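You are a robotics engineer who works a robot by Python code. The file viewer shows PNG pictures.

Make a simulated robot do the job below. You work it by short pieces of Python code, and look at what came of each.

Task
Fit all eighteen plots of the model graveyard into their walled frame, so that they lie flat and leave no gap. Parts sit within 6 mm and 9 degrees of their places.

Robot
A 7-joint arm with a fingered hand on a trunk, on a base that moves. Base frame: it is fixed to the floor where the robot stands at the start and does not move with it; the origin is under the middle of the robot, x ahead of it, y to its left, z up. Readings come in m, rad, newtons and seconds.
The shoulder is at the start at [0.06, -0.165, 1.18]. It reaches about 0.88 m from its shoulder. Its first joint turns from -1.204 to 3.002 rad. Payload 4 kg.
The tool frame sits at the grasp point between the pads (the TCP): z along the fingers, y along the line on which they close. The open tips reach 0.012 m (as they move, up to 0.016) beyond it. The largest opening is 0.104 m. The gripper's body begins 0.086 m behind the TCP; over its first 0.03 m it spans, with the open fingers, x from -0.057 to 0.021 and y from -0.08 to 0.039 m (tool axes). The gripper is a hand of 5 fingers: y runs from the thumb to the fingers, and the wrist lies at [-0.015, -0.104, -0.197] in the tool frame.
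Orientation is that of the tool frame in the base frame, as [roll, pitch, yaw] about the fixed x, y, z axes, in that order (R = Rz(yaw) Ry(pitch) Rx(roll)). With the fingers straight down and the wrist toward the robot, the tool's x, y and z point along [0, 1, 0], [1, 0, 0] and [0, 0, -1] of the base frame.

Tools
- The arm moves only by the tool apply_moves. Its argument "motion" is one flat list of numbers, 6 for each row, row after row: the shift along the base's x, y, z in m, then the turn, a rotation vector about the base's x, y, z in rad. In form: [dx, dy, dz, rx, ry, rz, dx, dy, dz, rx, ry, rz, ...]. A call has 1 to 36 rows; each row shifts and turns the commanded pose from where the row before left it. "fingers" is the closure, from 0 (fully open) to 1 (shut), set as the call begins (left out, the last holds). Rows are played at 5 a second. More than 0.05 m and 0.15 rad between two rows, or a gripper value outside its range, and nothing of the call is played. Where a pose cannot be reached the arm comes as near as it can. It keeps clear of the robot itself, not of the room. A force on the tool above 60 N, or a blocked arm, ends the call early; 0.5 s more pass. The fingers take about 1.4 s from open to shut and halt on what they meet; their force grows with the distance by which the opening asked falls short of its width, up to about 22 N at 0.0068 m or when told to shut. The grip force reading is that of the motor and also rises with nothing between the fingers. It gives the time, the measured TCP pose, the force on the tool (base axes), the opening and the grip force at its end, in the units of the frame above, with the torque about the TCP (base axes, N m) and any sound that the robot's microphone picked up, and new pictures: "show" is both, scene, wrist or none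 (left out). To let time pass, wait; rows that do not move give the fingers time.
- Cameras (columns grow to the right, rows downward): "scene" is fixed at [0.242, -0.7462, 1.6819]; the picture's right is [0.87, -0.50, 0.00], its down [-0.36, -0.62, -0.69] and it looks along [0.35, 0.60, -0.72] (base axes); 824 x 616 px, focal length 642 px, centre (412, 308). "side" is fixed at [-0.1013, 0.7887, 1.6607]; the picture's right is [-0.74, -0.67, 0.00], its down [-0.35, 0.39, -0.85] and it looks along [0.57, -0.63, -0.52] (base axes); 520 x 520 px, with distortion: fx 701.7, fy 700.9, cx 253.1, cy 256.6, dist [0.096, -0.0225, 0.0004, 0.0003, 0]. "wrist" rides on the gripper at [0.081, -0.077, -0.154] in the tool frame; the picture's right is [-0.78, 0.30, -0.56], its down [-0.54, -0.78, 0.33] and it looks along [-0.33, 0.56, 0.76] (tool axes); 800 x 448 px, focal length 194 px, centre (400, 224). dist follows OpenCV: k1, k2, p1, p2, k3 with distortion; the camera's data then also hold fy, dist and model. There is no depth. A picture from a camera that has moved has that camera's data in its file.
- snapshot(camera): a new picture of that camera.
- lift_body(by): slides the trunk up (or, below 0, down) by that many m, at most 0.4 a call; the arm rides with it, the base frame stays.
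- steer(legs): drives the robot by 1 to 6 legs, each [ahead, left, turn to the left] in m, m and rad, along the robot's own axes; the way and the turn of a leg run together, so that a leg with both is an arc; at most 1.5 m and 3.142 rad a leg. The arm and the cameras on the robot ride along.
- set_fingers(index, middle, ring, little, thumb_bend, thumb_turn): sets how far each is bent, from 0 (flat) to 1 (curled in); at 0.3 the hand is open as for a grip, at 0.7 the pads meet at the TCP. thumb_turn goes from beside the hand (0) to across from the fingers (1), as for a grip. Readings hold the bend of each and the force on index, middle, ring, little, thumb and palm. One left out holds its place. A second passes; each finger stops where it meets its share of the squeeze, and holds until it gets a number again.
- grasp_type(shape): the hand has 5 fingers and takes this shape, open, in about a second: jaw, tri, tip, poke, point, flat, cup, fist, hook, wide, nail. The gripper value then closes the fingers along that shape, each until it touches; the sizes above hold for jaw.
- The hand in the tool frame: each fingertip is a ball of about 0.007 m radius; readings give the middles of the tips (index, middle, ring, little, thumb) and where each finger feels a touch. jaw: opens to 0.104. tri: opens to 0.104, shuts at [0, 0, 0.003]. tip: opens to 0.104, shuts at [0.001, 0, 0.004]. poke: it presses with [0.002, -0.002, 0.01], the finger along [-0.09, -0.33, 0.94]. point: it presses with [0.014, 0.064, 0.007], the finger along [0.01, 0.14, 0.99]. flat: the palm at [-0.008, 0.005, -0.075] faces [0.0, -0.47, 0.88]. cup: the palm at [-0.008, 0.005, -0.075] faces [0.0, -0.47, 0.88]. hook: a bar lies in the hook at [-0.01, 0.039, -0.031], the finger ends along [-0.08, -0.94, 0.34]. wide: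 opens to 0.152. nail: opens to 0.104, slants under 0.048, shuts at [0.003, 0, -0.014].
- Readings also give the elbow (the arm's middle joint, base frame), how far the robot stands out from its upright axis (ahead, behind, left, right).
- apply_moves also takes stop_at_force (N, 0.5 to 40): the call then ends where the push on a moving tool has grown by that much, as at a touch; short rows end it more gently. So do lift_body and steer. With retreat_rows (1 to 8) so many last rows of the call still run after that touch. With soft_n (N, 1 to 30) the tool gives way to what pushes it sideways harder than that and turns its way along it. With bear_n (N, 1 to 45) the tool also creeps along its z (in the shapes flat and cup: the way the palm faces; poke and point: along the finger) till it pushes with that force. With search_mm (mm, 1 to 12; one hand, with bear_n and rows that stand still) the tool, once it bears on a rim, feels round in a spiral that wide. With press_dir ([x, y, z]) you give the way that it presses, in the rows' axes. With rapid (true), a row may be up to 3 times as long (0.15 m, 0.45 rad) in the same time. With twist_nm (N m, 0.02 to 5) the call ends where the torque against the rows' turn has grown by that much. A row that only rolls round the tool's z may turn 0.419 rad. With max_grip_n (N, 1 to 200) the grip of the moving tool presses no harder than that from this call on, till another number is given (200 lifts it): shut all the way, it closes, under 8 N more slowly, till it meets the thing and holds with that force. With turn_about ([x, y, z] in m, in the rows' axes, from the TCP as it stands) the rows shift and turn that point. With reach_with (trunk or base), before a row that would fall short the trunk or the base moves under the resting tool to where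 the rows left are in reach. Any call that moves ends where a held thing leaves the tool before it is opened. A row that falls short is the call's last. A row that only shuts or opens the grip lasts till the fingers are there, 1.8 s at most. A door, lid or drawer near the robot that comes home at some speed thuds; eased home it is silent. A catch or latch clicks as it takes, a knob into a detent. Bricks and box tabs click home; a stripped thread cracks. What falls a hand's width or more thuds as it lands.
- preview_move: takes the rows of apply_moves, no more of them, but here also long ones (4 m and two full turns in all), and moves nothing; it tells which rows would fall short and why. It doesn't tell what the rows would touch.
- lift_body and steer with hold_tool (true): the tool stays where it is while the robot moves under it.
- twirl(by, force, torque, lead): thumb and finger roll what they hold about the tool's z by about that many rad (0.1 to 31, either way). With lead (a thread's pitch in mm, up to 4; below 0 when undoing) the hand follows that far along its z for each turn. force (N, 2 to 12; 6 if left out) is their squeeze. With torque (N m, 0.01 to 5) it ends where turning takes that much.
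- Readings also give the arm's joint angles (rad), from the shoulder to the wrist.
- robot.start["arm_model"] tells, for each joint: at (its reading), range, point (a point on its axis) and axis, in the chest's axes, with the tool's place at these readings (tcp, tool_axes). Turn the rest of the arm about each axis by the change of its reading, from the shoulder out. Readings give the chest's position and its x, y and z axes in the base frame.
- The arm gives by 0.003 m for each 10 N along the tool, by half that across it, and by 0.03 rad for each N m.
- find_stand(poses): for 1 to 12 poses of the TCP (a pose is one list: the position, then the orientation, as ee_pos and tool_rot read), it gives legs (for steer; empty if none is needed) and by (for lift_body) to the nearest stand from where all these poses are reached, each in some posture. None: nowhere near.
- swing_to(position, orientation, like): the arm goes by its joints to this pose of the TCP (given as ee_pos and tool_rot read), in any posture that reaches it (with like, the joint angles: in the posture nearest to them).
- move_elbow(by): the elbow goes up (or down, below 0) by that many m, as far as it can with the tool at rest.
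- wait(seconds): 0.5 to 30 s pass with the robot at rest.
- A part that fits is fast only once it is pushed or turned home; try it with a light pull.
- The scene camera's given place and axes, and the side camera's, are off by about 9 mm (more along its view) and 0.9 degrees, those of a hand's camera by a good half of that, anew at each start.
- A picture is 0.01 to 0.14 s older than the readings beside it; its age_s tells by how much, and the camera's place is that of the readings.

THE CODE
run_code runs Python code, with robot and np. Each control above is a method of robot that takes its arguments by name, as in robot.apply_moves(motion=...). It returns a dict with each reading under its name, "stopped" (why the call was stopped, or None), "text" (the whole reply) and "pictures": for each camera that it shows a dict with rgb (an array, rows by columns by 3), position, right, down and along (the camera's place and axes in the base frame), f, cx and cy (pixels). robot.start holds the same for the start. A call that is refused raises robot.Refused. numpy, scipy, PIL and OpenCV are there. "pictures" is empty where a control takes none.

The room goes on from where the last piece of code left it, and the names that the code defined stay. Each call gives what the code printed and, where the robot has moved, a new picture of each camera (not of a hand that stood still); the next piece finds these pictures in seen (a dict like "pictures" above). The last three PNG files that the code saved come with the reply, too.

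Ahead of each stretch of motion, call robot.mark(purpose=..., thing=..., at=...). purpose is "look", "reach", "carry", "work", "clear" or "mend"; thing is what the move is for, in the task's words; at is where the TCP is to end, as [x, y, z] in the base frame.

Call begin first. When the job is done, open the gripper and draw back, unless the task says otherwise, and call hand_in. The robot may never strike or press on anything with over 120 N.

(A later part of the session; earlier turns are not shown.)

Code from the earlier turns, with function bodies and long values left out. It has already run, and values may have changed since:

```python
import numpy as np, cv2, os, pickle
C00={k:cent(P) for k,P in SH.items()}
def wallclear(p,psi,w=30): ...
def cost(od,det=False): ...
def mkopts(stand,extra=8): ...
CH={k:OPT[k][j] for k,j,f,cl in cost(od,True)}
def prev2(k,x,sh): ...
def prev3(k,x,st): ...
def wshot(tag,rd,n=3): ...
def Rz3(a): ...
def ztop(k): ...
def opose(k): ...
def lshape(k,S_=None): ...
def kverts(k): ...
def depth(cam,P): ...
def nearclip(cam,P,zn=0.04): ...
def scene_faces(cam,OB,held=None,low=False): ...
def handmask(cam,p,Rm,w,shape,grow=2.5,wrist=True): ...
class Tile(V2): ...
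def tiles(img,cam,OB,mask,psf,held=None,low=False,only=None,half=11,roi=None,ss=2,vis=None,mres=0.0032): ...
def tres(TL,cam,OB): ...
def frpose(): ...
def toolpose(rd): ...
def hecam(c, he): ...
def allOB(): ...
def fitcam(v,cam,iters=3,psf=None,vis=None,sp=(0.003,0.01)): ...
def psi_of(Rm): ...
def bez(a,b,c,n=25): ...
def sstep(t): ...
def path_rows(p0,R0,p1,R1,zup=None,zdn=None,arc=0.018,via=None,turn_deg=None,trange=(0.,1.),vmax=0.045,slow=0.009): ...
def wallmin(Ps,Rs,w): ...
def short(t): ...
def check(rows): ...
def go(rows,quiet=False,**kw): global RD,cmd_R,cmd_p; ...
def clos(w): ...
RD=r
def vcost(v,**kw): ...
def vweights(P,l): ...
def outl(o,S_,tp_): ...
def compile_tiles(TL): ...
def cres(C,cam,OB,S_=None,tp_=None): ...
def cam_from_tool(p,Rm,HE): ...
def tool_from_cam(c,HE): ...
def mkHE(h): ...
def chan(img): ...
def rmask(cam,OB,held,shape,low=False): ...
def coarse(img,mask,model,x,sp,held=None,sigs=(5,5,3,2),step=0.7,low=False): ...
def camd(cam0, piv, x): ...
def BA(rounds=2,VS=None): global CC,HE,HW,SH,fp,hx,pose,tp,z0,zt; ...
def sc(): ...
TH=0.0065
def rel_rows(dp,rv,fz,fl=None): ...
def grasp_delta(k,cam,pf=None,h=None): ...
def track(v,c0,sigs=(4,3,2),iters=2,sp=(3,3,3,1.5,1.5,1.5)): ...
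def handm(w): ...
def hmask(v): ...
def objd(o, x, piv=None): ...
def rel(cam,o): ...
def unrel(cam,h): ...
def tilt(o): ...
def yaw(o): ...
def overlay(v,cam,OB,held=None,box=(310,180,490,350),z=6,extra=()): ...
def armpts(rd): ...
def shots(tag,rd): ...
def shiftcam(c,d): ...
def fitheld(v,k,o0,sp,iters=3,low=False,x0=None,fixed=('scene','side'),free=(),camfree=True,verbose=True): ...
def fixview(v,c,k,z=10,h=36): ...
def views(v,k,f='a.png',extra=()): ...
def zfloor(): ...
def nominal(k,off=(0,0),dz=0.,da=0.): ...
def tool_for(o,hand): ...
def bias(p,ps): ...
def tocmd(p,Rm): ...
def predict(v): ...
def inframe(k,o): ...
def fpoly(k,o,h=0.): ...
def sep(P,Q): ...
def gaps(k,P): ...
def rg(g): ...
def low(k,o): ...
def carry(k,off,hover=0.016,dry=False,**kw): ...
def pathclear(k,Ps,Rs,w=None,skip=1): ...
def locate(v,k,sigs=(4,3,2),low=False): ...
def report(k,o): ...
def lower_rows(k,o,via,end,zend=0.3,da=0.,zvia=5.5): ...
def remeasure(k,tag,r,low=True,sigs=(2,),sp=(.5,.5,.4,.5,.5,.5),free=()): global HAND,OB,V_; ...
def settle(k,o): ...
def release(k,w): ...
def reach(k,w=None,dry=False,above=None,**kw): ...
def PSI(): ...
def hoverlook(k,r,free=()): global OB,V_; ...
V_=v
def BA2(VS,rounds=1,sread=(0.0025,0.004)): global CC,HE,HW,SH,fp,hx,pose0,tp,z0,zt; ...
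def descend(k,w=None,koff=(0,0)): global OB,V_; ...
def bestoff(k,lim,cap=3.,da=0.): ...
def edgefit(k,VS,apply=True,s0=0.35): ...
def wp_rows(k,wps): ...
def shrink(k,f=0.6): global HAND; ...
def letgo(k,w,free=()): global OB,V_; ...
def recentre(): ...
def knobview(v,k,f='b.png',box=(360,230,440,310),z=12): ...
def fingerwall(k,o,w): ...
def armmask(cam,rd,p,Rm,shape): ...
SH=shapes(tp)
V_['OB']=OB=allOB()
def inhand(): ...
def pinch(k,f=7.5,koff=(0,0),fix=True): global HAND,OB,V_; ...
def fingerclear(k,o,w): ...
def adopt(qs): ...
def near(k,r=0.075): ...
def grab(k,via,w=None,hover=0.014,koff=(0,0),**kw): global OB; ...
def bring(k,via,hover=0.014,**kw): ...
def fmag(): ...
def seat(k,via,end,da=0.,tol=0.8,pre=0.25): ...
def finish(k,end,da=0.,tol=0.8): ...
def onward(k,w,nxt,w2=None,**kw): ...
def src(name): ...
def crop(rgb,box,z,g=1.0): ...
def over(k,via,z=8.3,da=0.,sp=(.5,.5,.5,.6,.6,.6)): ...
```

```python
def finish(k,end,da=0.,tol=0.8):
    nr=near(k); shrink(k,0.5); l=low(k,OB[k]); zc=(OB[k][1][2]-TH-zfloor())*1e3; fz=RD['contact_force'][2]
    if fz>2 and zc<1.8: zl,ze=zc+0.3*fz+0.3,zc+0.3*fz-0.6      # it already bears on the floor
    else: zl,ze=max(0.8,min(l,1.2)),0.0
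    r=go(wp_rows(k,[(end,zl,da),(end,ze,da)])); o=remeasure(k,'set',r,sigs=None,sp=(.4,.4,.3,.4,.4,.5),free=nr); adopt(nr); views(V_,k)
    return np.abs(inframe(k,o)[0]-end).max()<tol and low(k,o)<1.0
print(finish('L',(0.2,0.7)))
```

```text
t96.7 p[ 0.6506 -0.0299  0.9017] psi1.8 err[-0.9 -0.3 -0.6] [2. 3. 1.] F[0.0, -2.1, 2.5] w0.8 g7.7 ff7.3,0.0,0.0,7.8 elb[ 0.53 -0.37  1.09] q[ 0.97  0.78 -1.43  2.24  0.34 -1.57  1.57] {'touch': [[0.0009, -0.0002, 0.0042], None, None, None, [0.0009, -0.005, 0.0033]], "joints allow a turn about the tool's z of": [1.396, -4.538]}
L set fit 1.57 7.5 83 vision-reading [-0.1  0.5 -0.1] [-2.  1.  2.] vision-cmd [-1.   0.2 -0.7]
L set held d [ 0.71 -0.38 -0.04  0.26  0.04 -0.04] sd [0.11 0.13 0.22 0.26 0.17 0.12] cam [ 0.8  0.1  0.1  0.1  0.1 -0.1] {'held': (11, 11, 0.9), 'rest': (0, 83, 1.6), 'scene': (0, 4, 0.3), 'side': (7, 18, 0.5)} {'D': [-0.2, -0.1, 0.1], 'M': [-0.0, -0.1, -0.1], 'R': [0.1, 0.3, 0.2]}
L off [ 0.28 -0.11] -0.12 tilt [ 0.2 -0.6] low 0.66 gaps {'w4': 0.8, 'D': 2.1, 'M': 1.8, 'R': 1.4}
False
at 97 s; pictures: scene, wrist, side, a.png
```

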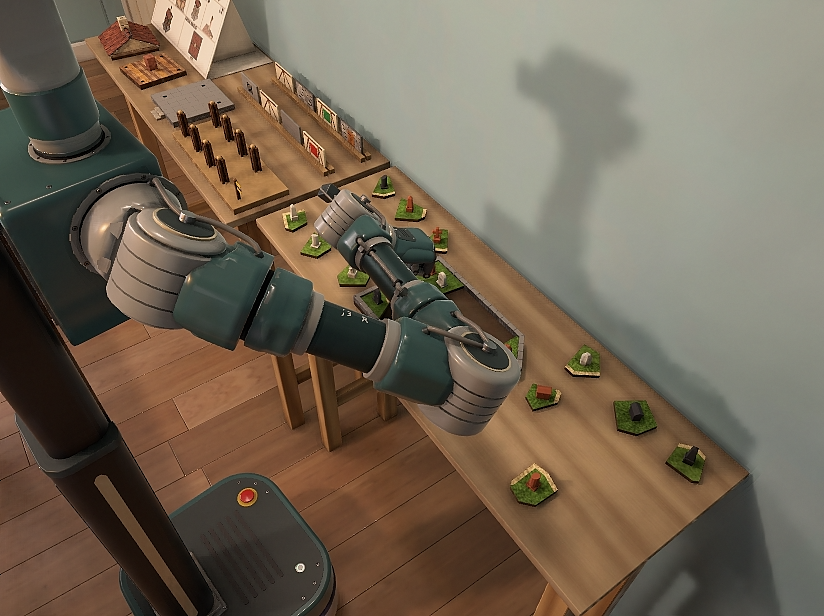

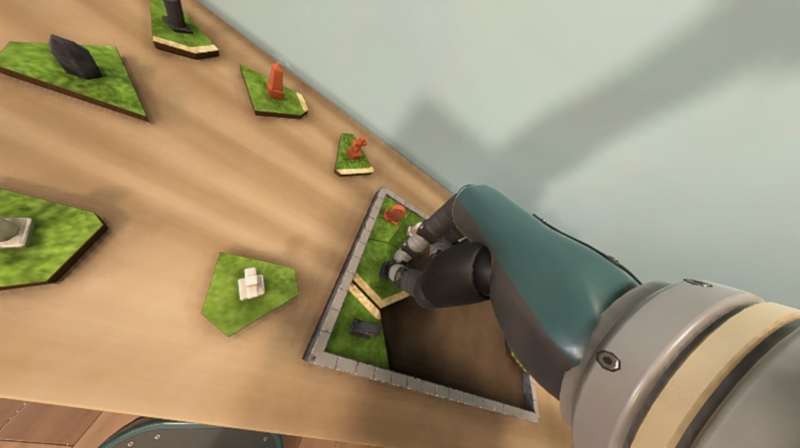

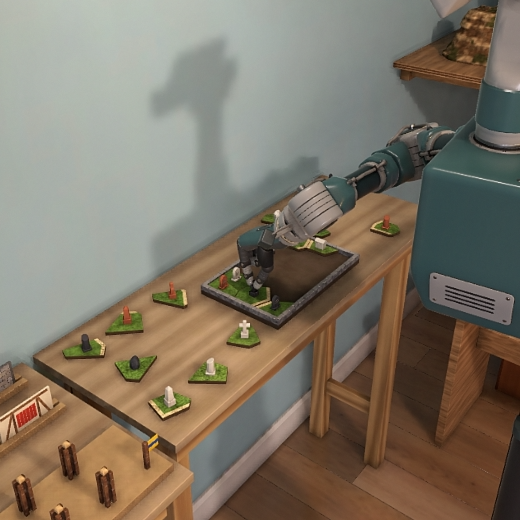

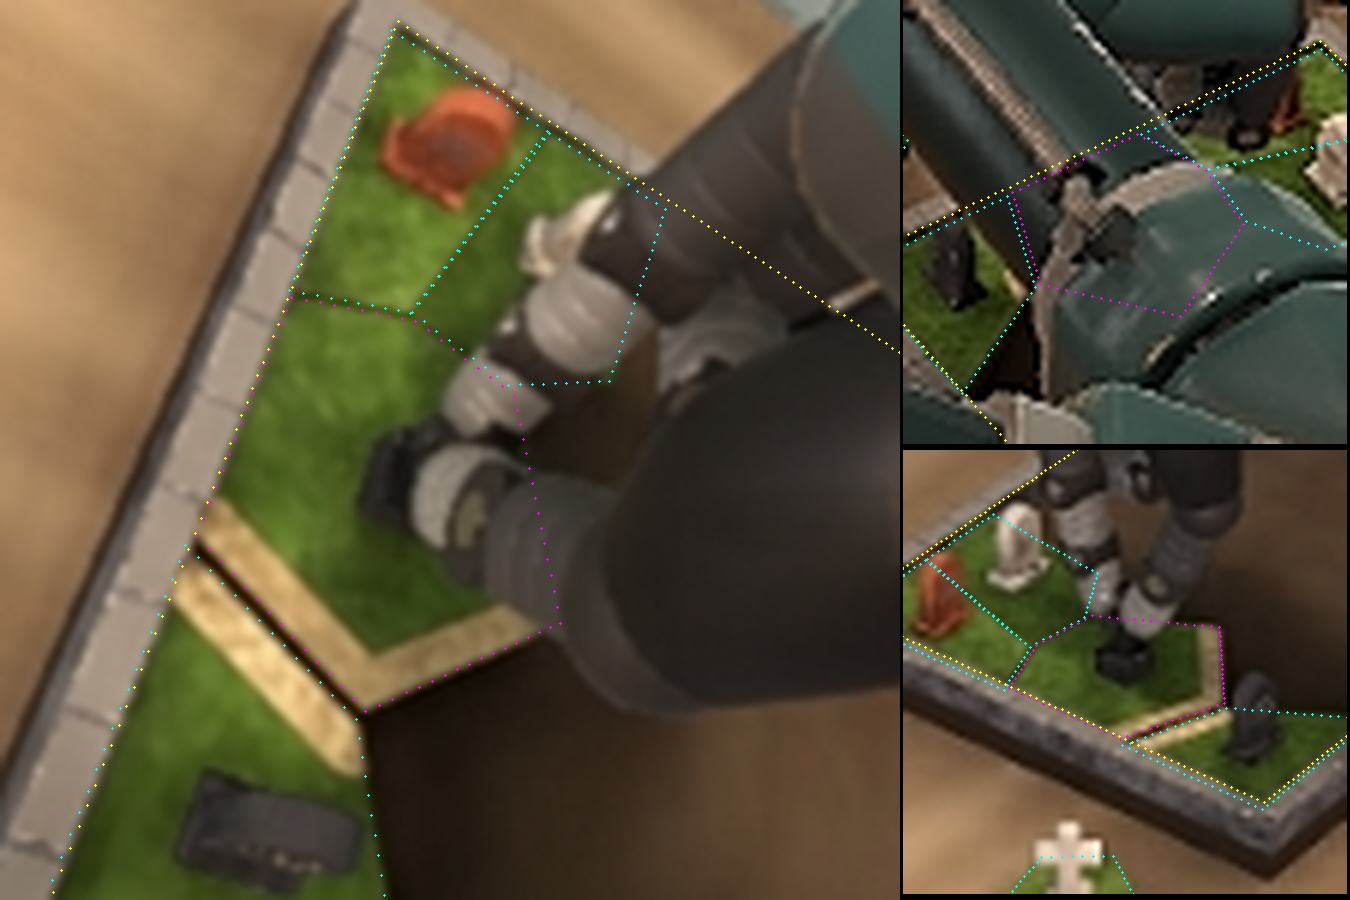

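```python
print(CH['F'],CH['E'],CH['I'])
ok=onward('L',16,'F',w2=None); k='F'; print(ok)
V_['OB']=OB; knobview(V_,k,'c.png')
for lim in (3,5,8): print(lim,bestoff(k,lim))
print(SH[k].round(1),C00[k])
```

```text
{'pf': 120, 'pick': np.float64(-42.001955250872854), 'w': 18, 'h': 9.5, 'pen': np.float64(1.109566443267663), 'cl': {'C': np.float64(9.694687650326275), 'I': np.float64(50.93829772590847), 'K': np.float64(31.382637229065722), 'L': np.float64(15.25471626896424), 'N': np.float64(42.471988831093775), 'R': np.float64(8.723953797124203)}, 'wc': np.float64(18.43262704400196), 'd': (np.float64(0.48229721170078865), np.float64(0.4181220148342613))} {'pf': -60, 'pick': np.float64(27.215323938001262), 'w': 18, 'h': 10.0, 'pen': np.float64(0.5518820846581644), 'cl': {'A': np.float64(9.306798943327326), 'B': np.float64(51.99440348309288), 'H': np.float64(27.897002012556996), 'J': np.float64(24.634314317561987), 'Q': np.float64(48.733277848984244)}, 'wc': np.float64(16.809828016251984), 'd': (np.float64(0.4576927971151622), np.float64(0.3854661688528551))} {'pf': -75, 'pick': np.float64(71.69281219259743), 'w': 18, 'h': 9.5, 'pen': np.float64(0.9483986730221388), 'cl': {'C': np.float64(9.214373723249619), 'F': np.float64(47.38511367473753), 'H': np.float64(45.12732240592895), 'N': np.float64(60.1355960840651), 'P': np.float64(4.748785301266759), 'Q': np.float64(35.8737187109966)}, 'wc': np.float64(108.45510495232337), 'd': (np.float64(0.5439227337103917), np.float64(0.3355706741354937))}
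t98.2 p[ 0.653  -0.0293  0.8994] psi1.8 err[ 1.5  0.3 -2.9] [-4.  0.  0.] F[0.4, 0.0, -0.7] w16.5 g0.0 ff0.0,0.0,0.0,0.1 elb[ 0.52 -0.37  1.09] q[ 0.97  0.78 -1.43  2.24  0.33 -1.57  1.57] {'mean force': [0.05, -0.38, 0.78], "joints allow a turn about the tool's z of": [1.396, -4.538]}
L open fit 1.63 7.0 92 vision-reading [-0.6  0.1  0.4] [1. 1. 1.] vision-cmd [ 0.9  0.4 -2.5]
L open held d [0. 0. 0. 0. 0. 0.] sd [1. 1. 1. 1. 1. 1.] cam [-0.3 -0.1  0.2  0.1  0.1  0. ] {'rest': (0, 92, 1.1), 'scene': (0, 4, 0.3), 'side': (0, 18, 0.5)} {'L': [0.6, -0.4, 0.2], 'D': [0.2, 0.2, -0.3], 'M': [0.1, -0.1, -0.0], 'R': [-0.4, -0.4, -0.0]}
L off [ 0.79 -0.48] 0.18 tilt [0. 0.] low 0.0 gaps {'w4': 1.3, 'D': 1.9, 'M': 1.2, 'R': 2.3}
D off [1.05 0.43] -0.32 tilt [0. 0.] low 0.0 gaps {'w3': -0.4, 'w4': 0.1, 'L': 1.9, 'M': 0.6}
M off [1.06 1.13] -0.41 tilt [0. 0.] low 0.0 gaps {'w3': -0.4, 'D': 0.6, 'L': 1.2}
R off [-0.2   0.04] 0.14 tilt [0. 0.] low 0.0 gaps {'w0': 0.5, 'w4': 0.6, 'L': 2.3}
12 rows; wall 20 clear (7.6, 'L') 
t101.6 p[ 0.8277 -0.3075  0.8953] psi-41.6 err[ 0.4 -2.5 -1.4] [-2.  4.  5.] F[-0.1, 0.1, 0.6] w16.0 g0.1 ff0.0,0.1,0.0,0.0 elb[ 0.49 -0.44  1.14] q[ 1.02  1.05 -1.21  1.61  0.65 -1.41  1.54] {"joints allow a turn about the tool's z of": [1.92, -2.793]}
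F hover fit 1.28 6.1 28 vision-reading [0.1 0.7 1.5] [ 3. -2. -1.] vision-cmd [ 0.5 -1.8  0.2]
F hover held d [0. 0. 0. 0. 0. 0.] sd [1. 1. 1. 1. 1. 1.] cam [-0.3 -0.  -0.3 -0.9 -0.4  0.1] {'rest': (0, 28, 1.4)} {'F': [-0.2, -0.0, 0.2]}
to go [ -0.5   1.1 -23.8] [ 2. -2. -2.]
True
3 ((1.5, -2.5), {'w0': 2.2, 'L': 2.1, 'R': 4.2})
5 ((2.0, -4.25), {'w0': 2.7, 'L': 2.8, 'R': 5.9})
8 ((2.25, -5.0), {'w0': 3.0, 'L': 3.1, 'R': 6.7})
[[  0.7 -61.4]
 [  0.7 -90.7]
 [ 63.2 -89.6]
 [ 68.1 -71.1]
 [ 41.4 -38. ]] [ 33.15444583 -69.71089719]
at 102 s; pictures: scene, wrist, side, b.png, a.png, c.png
```

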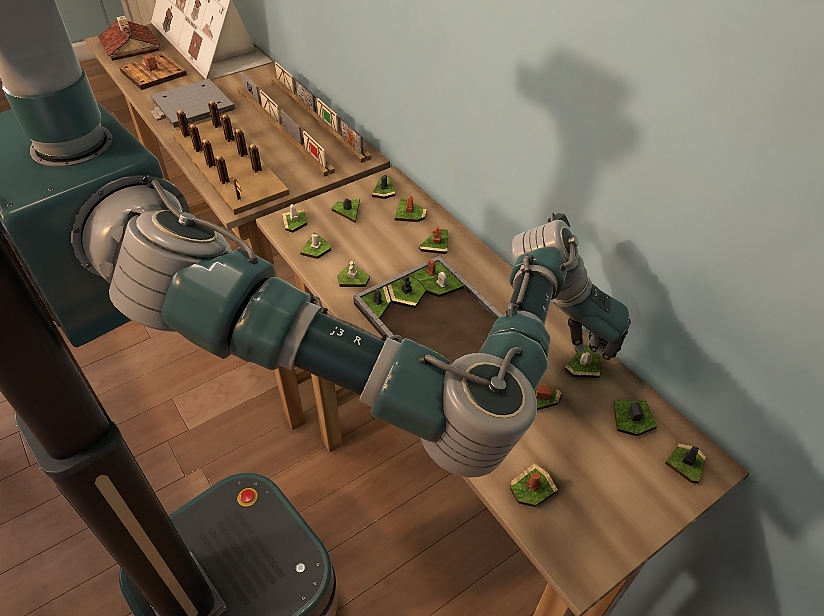

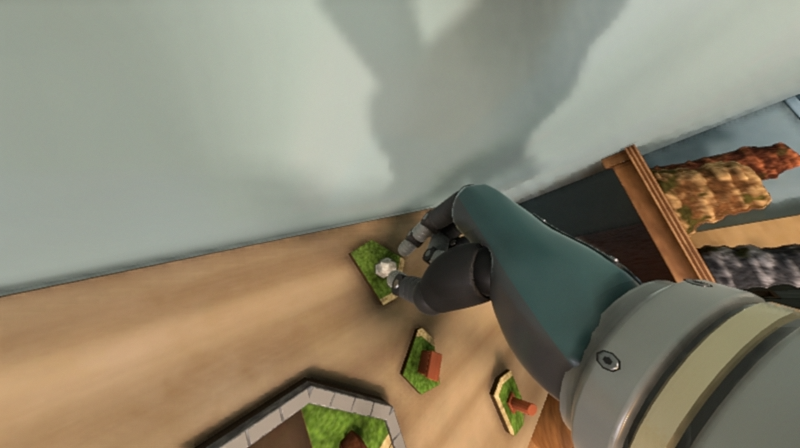

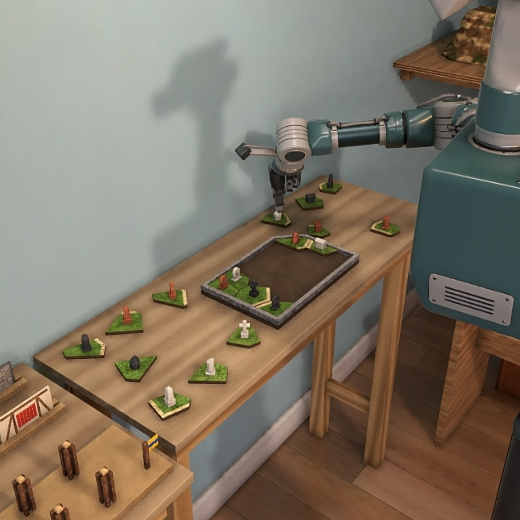

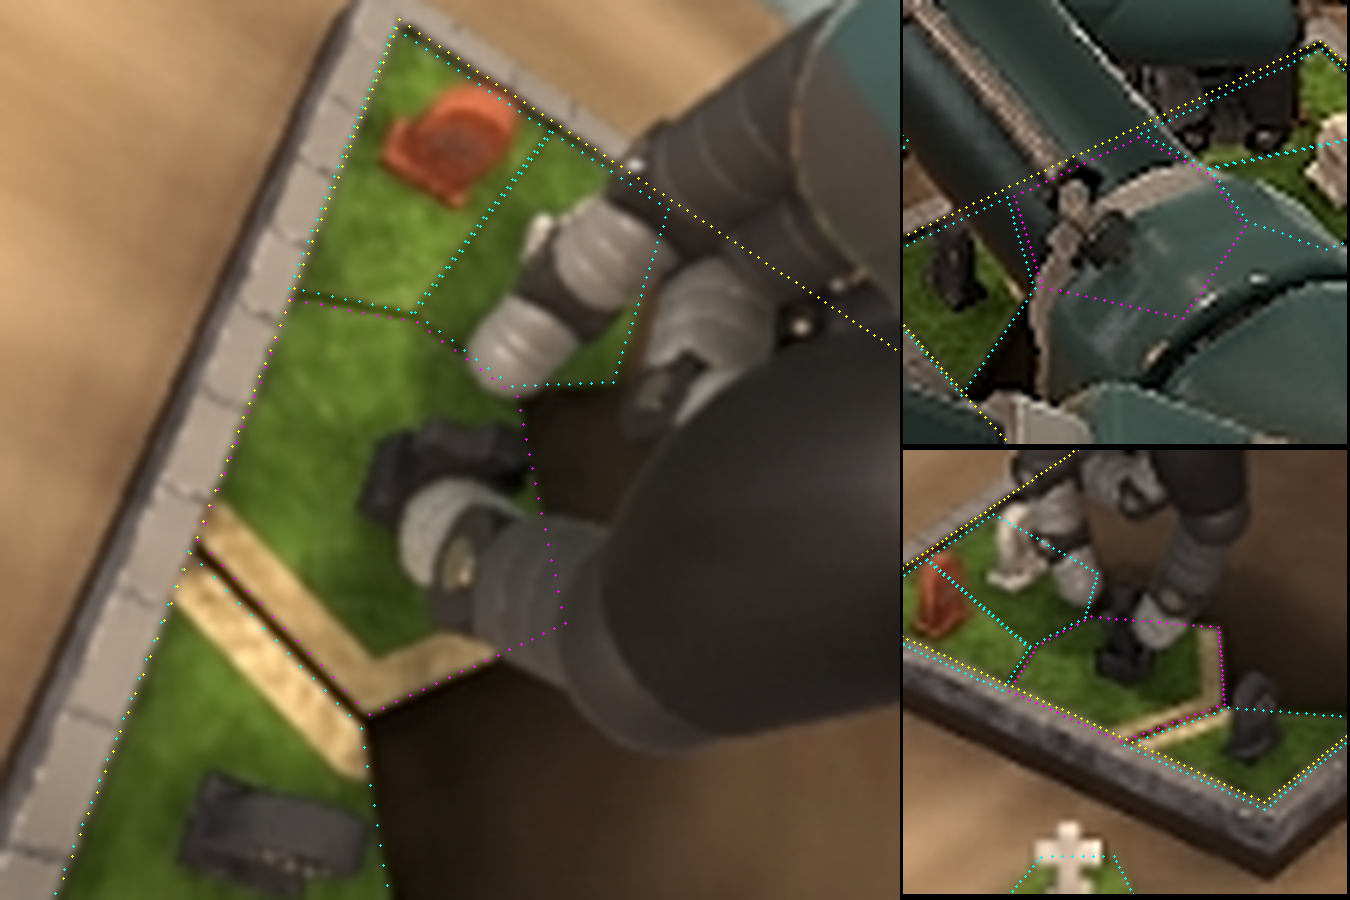

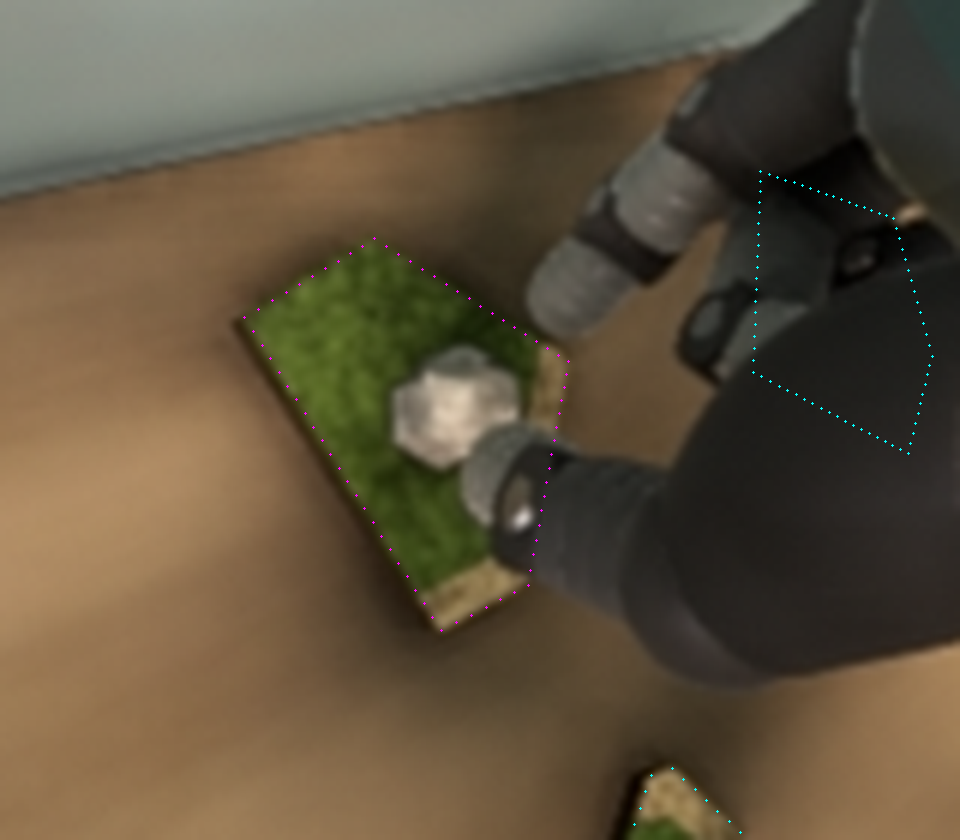

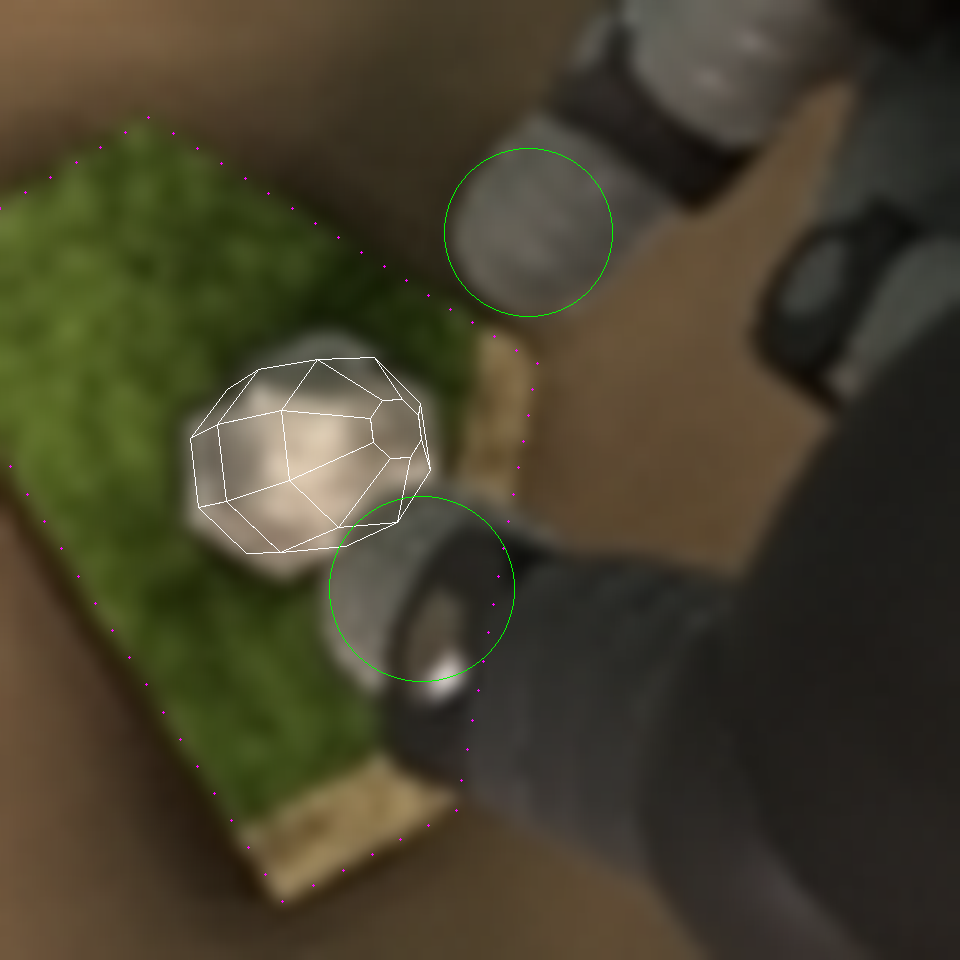

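```python
CH['F']['h']=10; CH['F']['w']=21
o=grab('F',(2.6,-5.0),w=33)
```

```text
t102.8 p[ 0.8269 -0.3047  0.8733] psi-42.1 err[ 0.2 -0.8 -0. ] [-2.  6. -2.] F[0.0, -0.1, 0.6] w31.4 g0.0 ff0.0,0.0,0.0,0.0 elb[ 0.49 -0.44  1.13] q[ 1.01  1.03 -1.25  1.59  0.63 -1.38  1.58] {"joints allow a turn about the tool's z of": [1.92, -2.618]}
F down fit 1.04 6.1 27 vision-reading [-0.1 -0.6  0.3] [ 1. -3.  0.] vision-cmd [ 0.  -1.4  0.3]
left to go, tool axes [-0.2  0.4  0.4] [-2. -4.  7.]
F edges [-0.02  0.   -0.05 -0.01 -0.02] pose [ 0.07  0.11 -0.03]
t104.5 p[ 0.8259 -0.3056  0.8718] psi-41.5 err[-1.1 -1.3 -1.1] [-2.  3.  4.] F[-0.1, 0.7, 0.5] w9.3 g7.8 ff7.3,0.1,0.0,7.1 elb[ 0.49 -0.44  1.13] q[ 1.    1.04 -1.25  1.59  0.62 -1.37  1.58] {'mean force': [0.1, -0.12, 0.14], 'touch': [[0.0011, 0.0058, 0.0045], None, None, None, [0.0001, -0.0107, 0.003]], "joints allow a turn about the tool's z of": [1.92, -2.618]}
F shut fit 1.57 6.6 21 vision-reading [0.8 0.  0.8] [ 1. -2. -2.] vision-cmd [-0.3 -1.3 -0.4]
F shut held d [-1.74  1.74 -0.27  0.25  0.24  0.41] sd [0.14 0.18 0.23 0.3  0.25 0.16] cam [ 0.5  0.3  0.6  0.3 -0.1 -0.2] {'held': (10, 10, 0.8), 'rest': (0, 21, 1.3), 'scene': (5, 11, 0.4), 'side': (4, 10, 0.5)} {}
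tilt [ 0.5 -0.5] lowest corner over table 0.04 in hand [-0.  -2.3 12.6] [0.0012, 0.0108, 0.0057] [0.0007, -0.0147, 0.0028]
27 rows; wall 20 clear (17.1, 'R') 
t110.3 p[ 0.6076 -0.077   0.8981] psi123.9 err[-1.5 -0.9 -0.3] [4. 1. 1.] F[0.6, -0.5, 0.1] w8.9 g7.2 ff7.6,0.1,0.0,7.6 elb[ 0.5  -0.42  1.13] q[ 1.03  0.97 -1.29  1.86  1.85 -1.23 -1.24] {'touch': [[0.001, 0.0066, 0.0051], None, None, None, [-0.0007, -0.0099, 0.0034]], "joints allow a turn about the tool's z of": [2.618, -2.443]}
F over fit 1.0 7.1 32 vision-reading [-0.2  1.3  1. ] [-6.  8.  1.] vision-cmd [-1.6  0.5  0.7]
F over held d [-0.1  -0.5  -0.27  0.61 -0.43  0.26] sd [0.12 0.18 0.28 0.33 0.28 0.17] cam [ 0.1  0.4 -1.3  1.1 -1.  -0.2] {'held': (11, 11, 1.3), 'rest': (0, 30, 1.0), 'scene': (1, 2, 0.2), 'side': (7, 17, 0.6)} {'L': [0.1, -0.2, -0.2], 'R': [0.2, -0.0, -0.1]}
F off [ 0.66 -6.86] 0.49 tilt [-0.3 -1. ] low 13.62 gaps {'w0': 1.4, 'L': 5.4, 'R': 7.4}
[ 0.7 -3.  11.6] {'L': (array([ 0.89, -0.72]), -0.15), 'R': (array([-0.05, -0.01]), -0.09)}
at 110 s; pictures: scene, wrist, side, c.png, a.png, b.png
```

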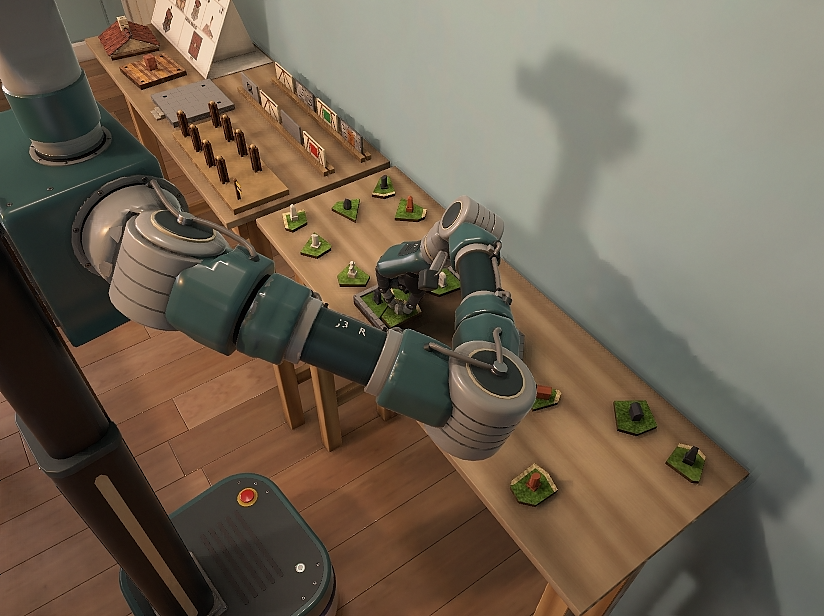

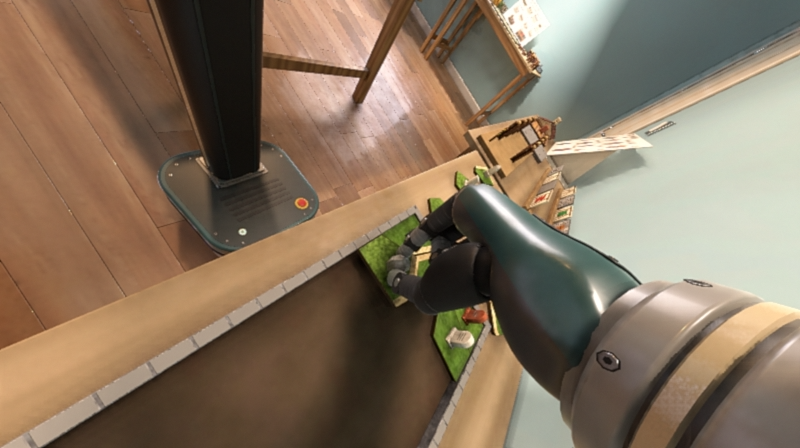

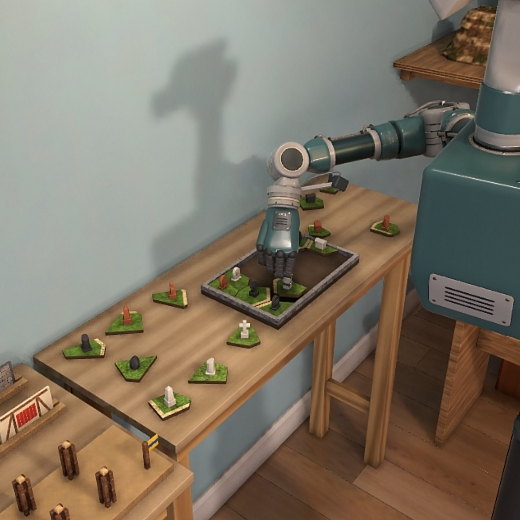

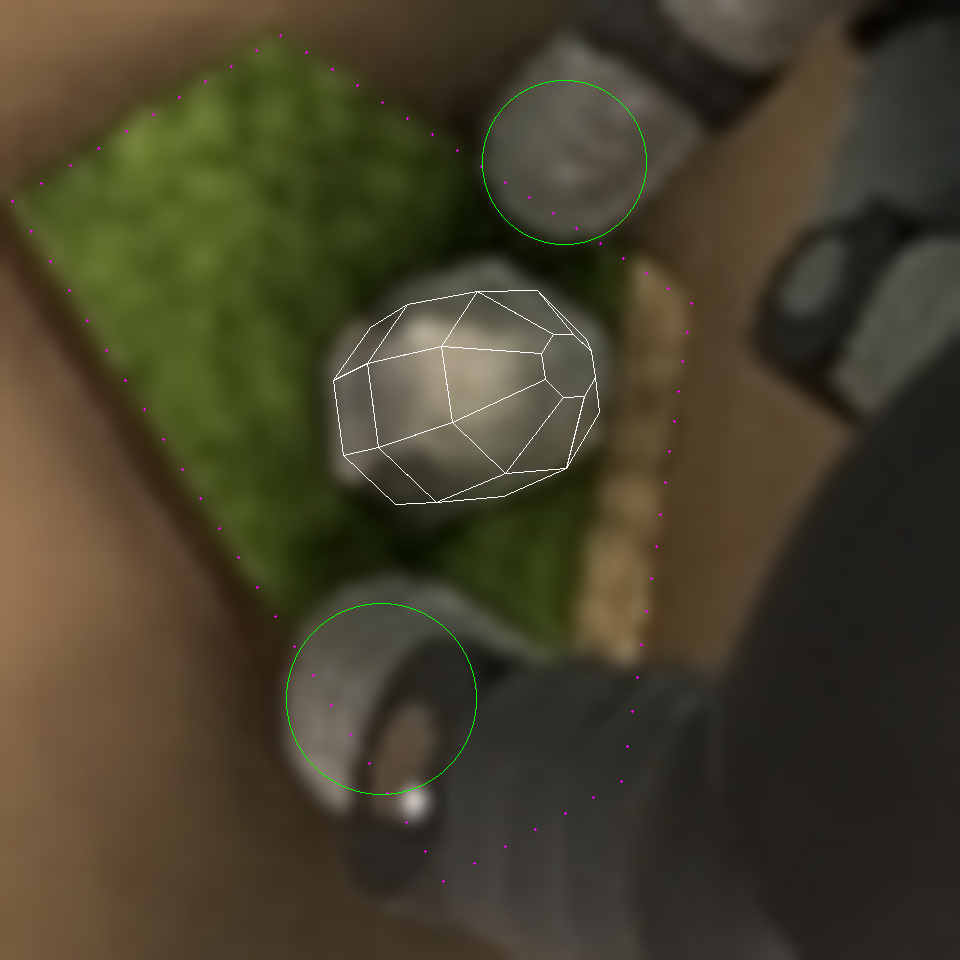

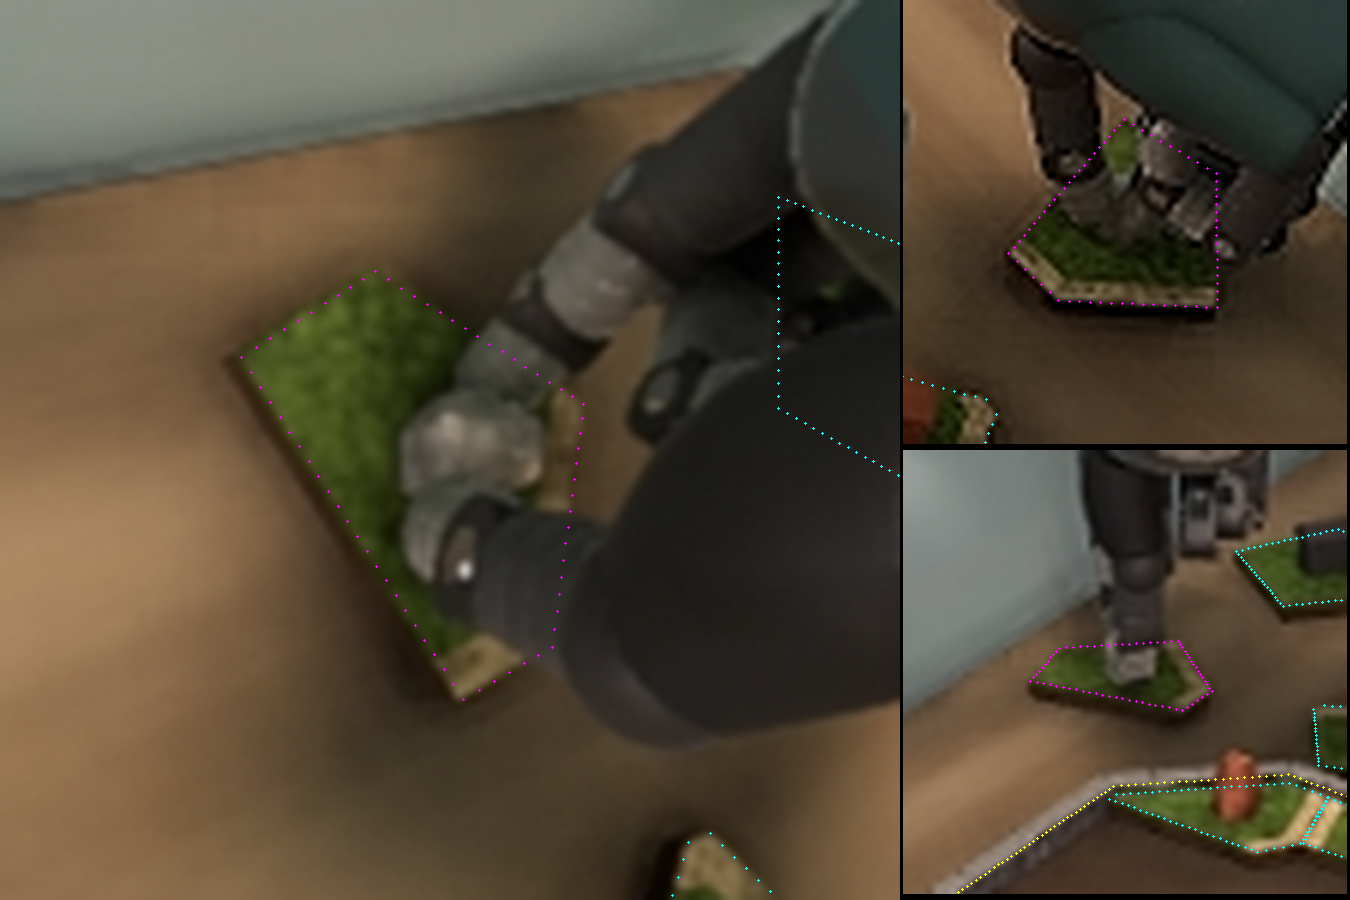

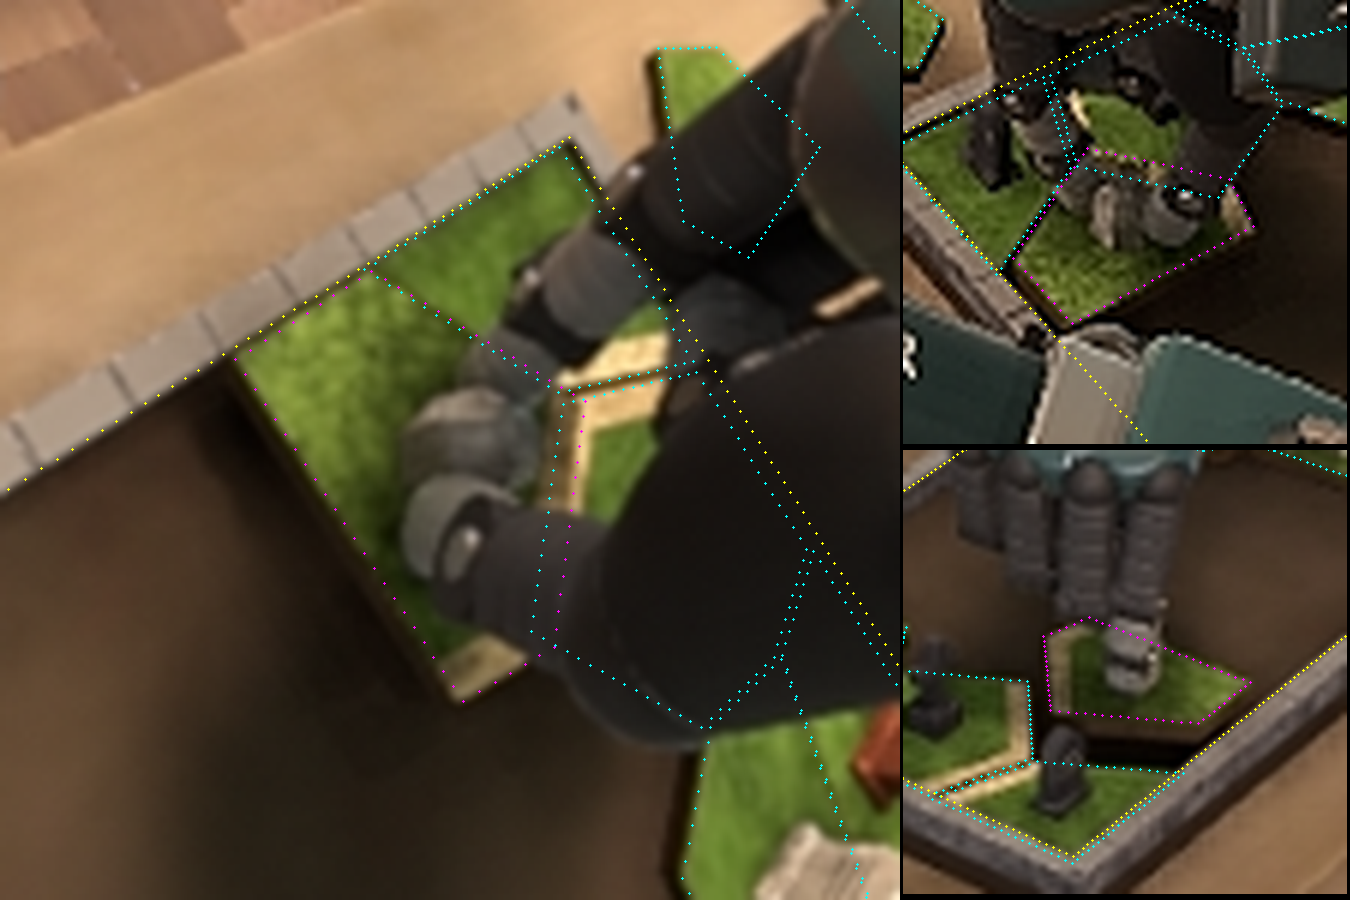

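```python
def snug(k,d,g=0.5,gw=0.15,lim=3.0):
    d=np.array(d,float); best=None
    for x in np.arange(-lim,lim+.01,0.25):
        for y in np.arange(-lim,lim+.01,0.25):
            o=np.array([x,y]); s=o@d-0.03*(o@o)
            if best and s<=best[0]: continue
            G=gaps(k,SH[k]+o)
            if all(v>=(gw if q[0]=='w' else g) for q,v in G.items()): best=(s,o,G)
    return (best[1],rg(best[2])) if best else None
e,G=snug(k,(-1,1)); print(e,G)
fc=fingerclear(k,nominal(k,e),20); fw=fingerwall(k,nominal(k,e),20); print(fc,fw)
if min(fc.values())>2 and fw>0.5: print(seat(k,(2.6,-5.5),e))
```

```text
[-0.5  0.5] {'w0': 0.3, 'L': 1.7, 'R': 0.6}
{'L': 15.2, 'R': 5.4} 16.3
gaps via {'w0': 3.4, 'L': 3.1, 'R': 7.3} end {'w0': 0.3, 'L': 1.7, 'R': 0.6} fingers {'L': 15.4, 'R': 6.6} 17.1
t111.4 p[ 0.6089 -0.0699  0.8853] psi123.4 err[ 0.6  0.2 -0.3] [ 6. -6.  2.] F[-0.1, 0.0, 0.5] w9.2 g7.5 ff7.5,0.0,0.1,7.6 elb[ 0.51 -0.42  1.12] q[ 1.02  0.95 -1.3   1.84  1.82 -1.22 -1.23] {'touch': [[0.0012, 0.0057, 0.0035], None, None, None, [0.0008, -0.01, 0.0029]], "joints allow a turn about the tool's z of": [2.618, -2.443]}
F low fit 0.88 5.5 32 vision-reading [-1.3  0.9  0.6] [-3.  7.  0.] vision-cmd [-0.7  1.1  0.3]
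F low held d [-0.25 -0.16 -0.4  -0.02  0.5  -0.13] sd [0.12 0.17 0.27 0.26 0.25 0.15] cam [ 0.   0.1 -0.4  0.2 -0.3 -0.1] {'held': (10, 10, 0.9), 'rest': (0, 30, 1.0), 'scene': (0, 2, 0.4), 'side': (6, 18, 0.5)} {'L': [0.0, -0.1, 0.2], 'R': [0.0, 0.8, -0.2]}
F off [ 0.89 -0.96] -0.22 tilt [0.8 0. ] low 1.43 gaps {'w0': 1.5, 'L': 1.6, 'R': 2.5}
t112.1 p[ 0.6061 -0.0692  0.8826] psi123.4 err[-0.6 -0.4 -1.1] [ 6.  1. -2.] F[0.7, -0.5, 1.3] w9.3 g7.2 ff7.5,0.1,0.0,8.7 elb[ 0.51 -0.42  1.12] q[ 1.01  0.94 -1.3   1.85  1.82 -1.21 -1.22] {'touch': [[0.0003, 0.0061, 0.0044], None, None, None, [0.0013, -0.0089, 0.0027]], "joints allow a turn about the tool's z of": [2.618, -2.443]}
F set fit 1.53 9.5 30 vision-reading [-0.5  2.4  0.9] [-3. 11. -2.] vision-cmd [-1.1  2.  -0.1]
F set held d [ 0.86 -0.53  0.2   0.    0.03  0.35] sd [0.09 0.16 0.22 0.22 0.23 0.14] cam [ 0.5 -0.4  0.2  0.1 -0.9  0.1] {'held': (10, 10, 0.5), 'rest': (0, 31, 1.9), 'scene': (0, 2, 0.5), 'side': (5, 16, 0.4)} {'L': [-0.0, -0.1, -0.0], 'R': [-0.1, 0.3, -0.0]}
F off [-0.16  0.71] 0.33 tilt [0.8 0.1] low -0.34 gaps {'w0': 0.5, 'L': 1.3, 'R': 1.0}
True
at 112 s; pictures: scene, wrist, side, a.png
```

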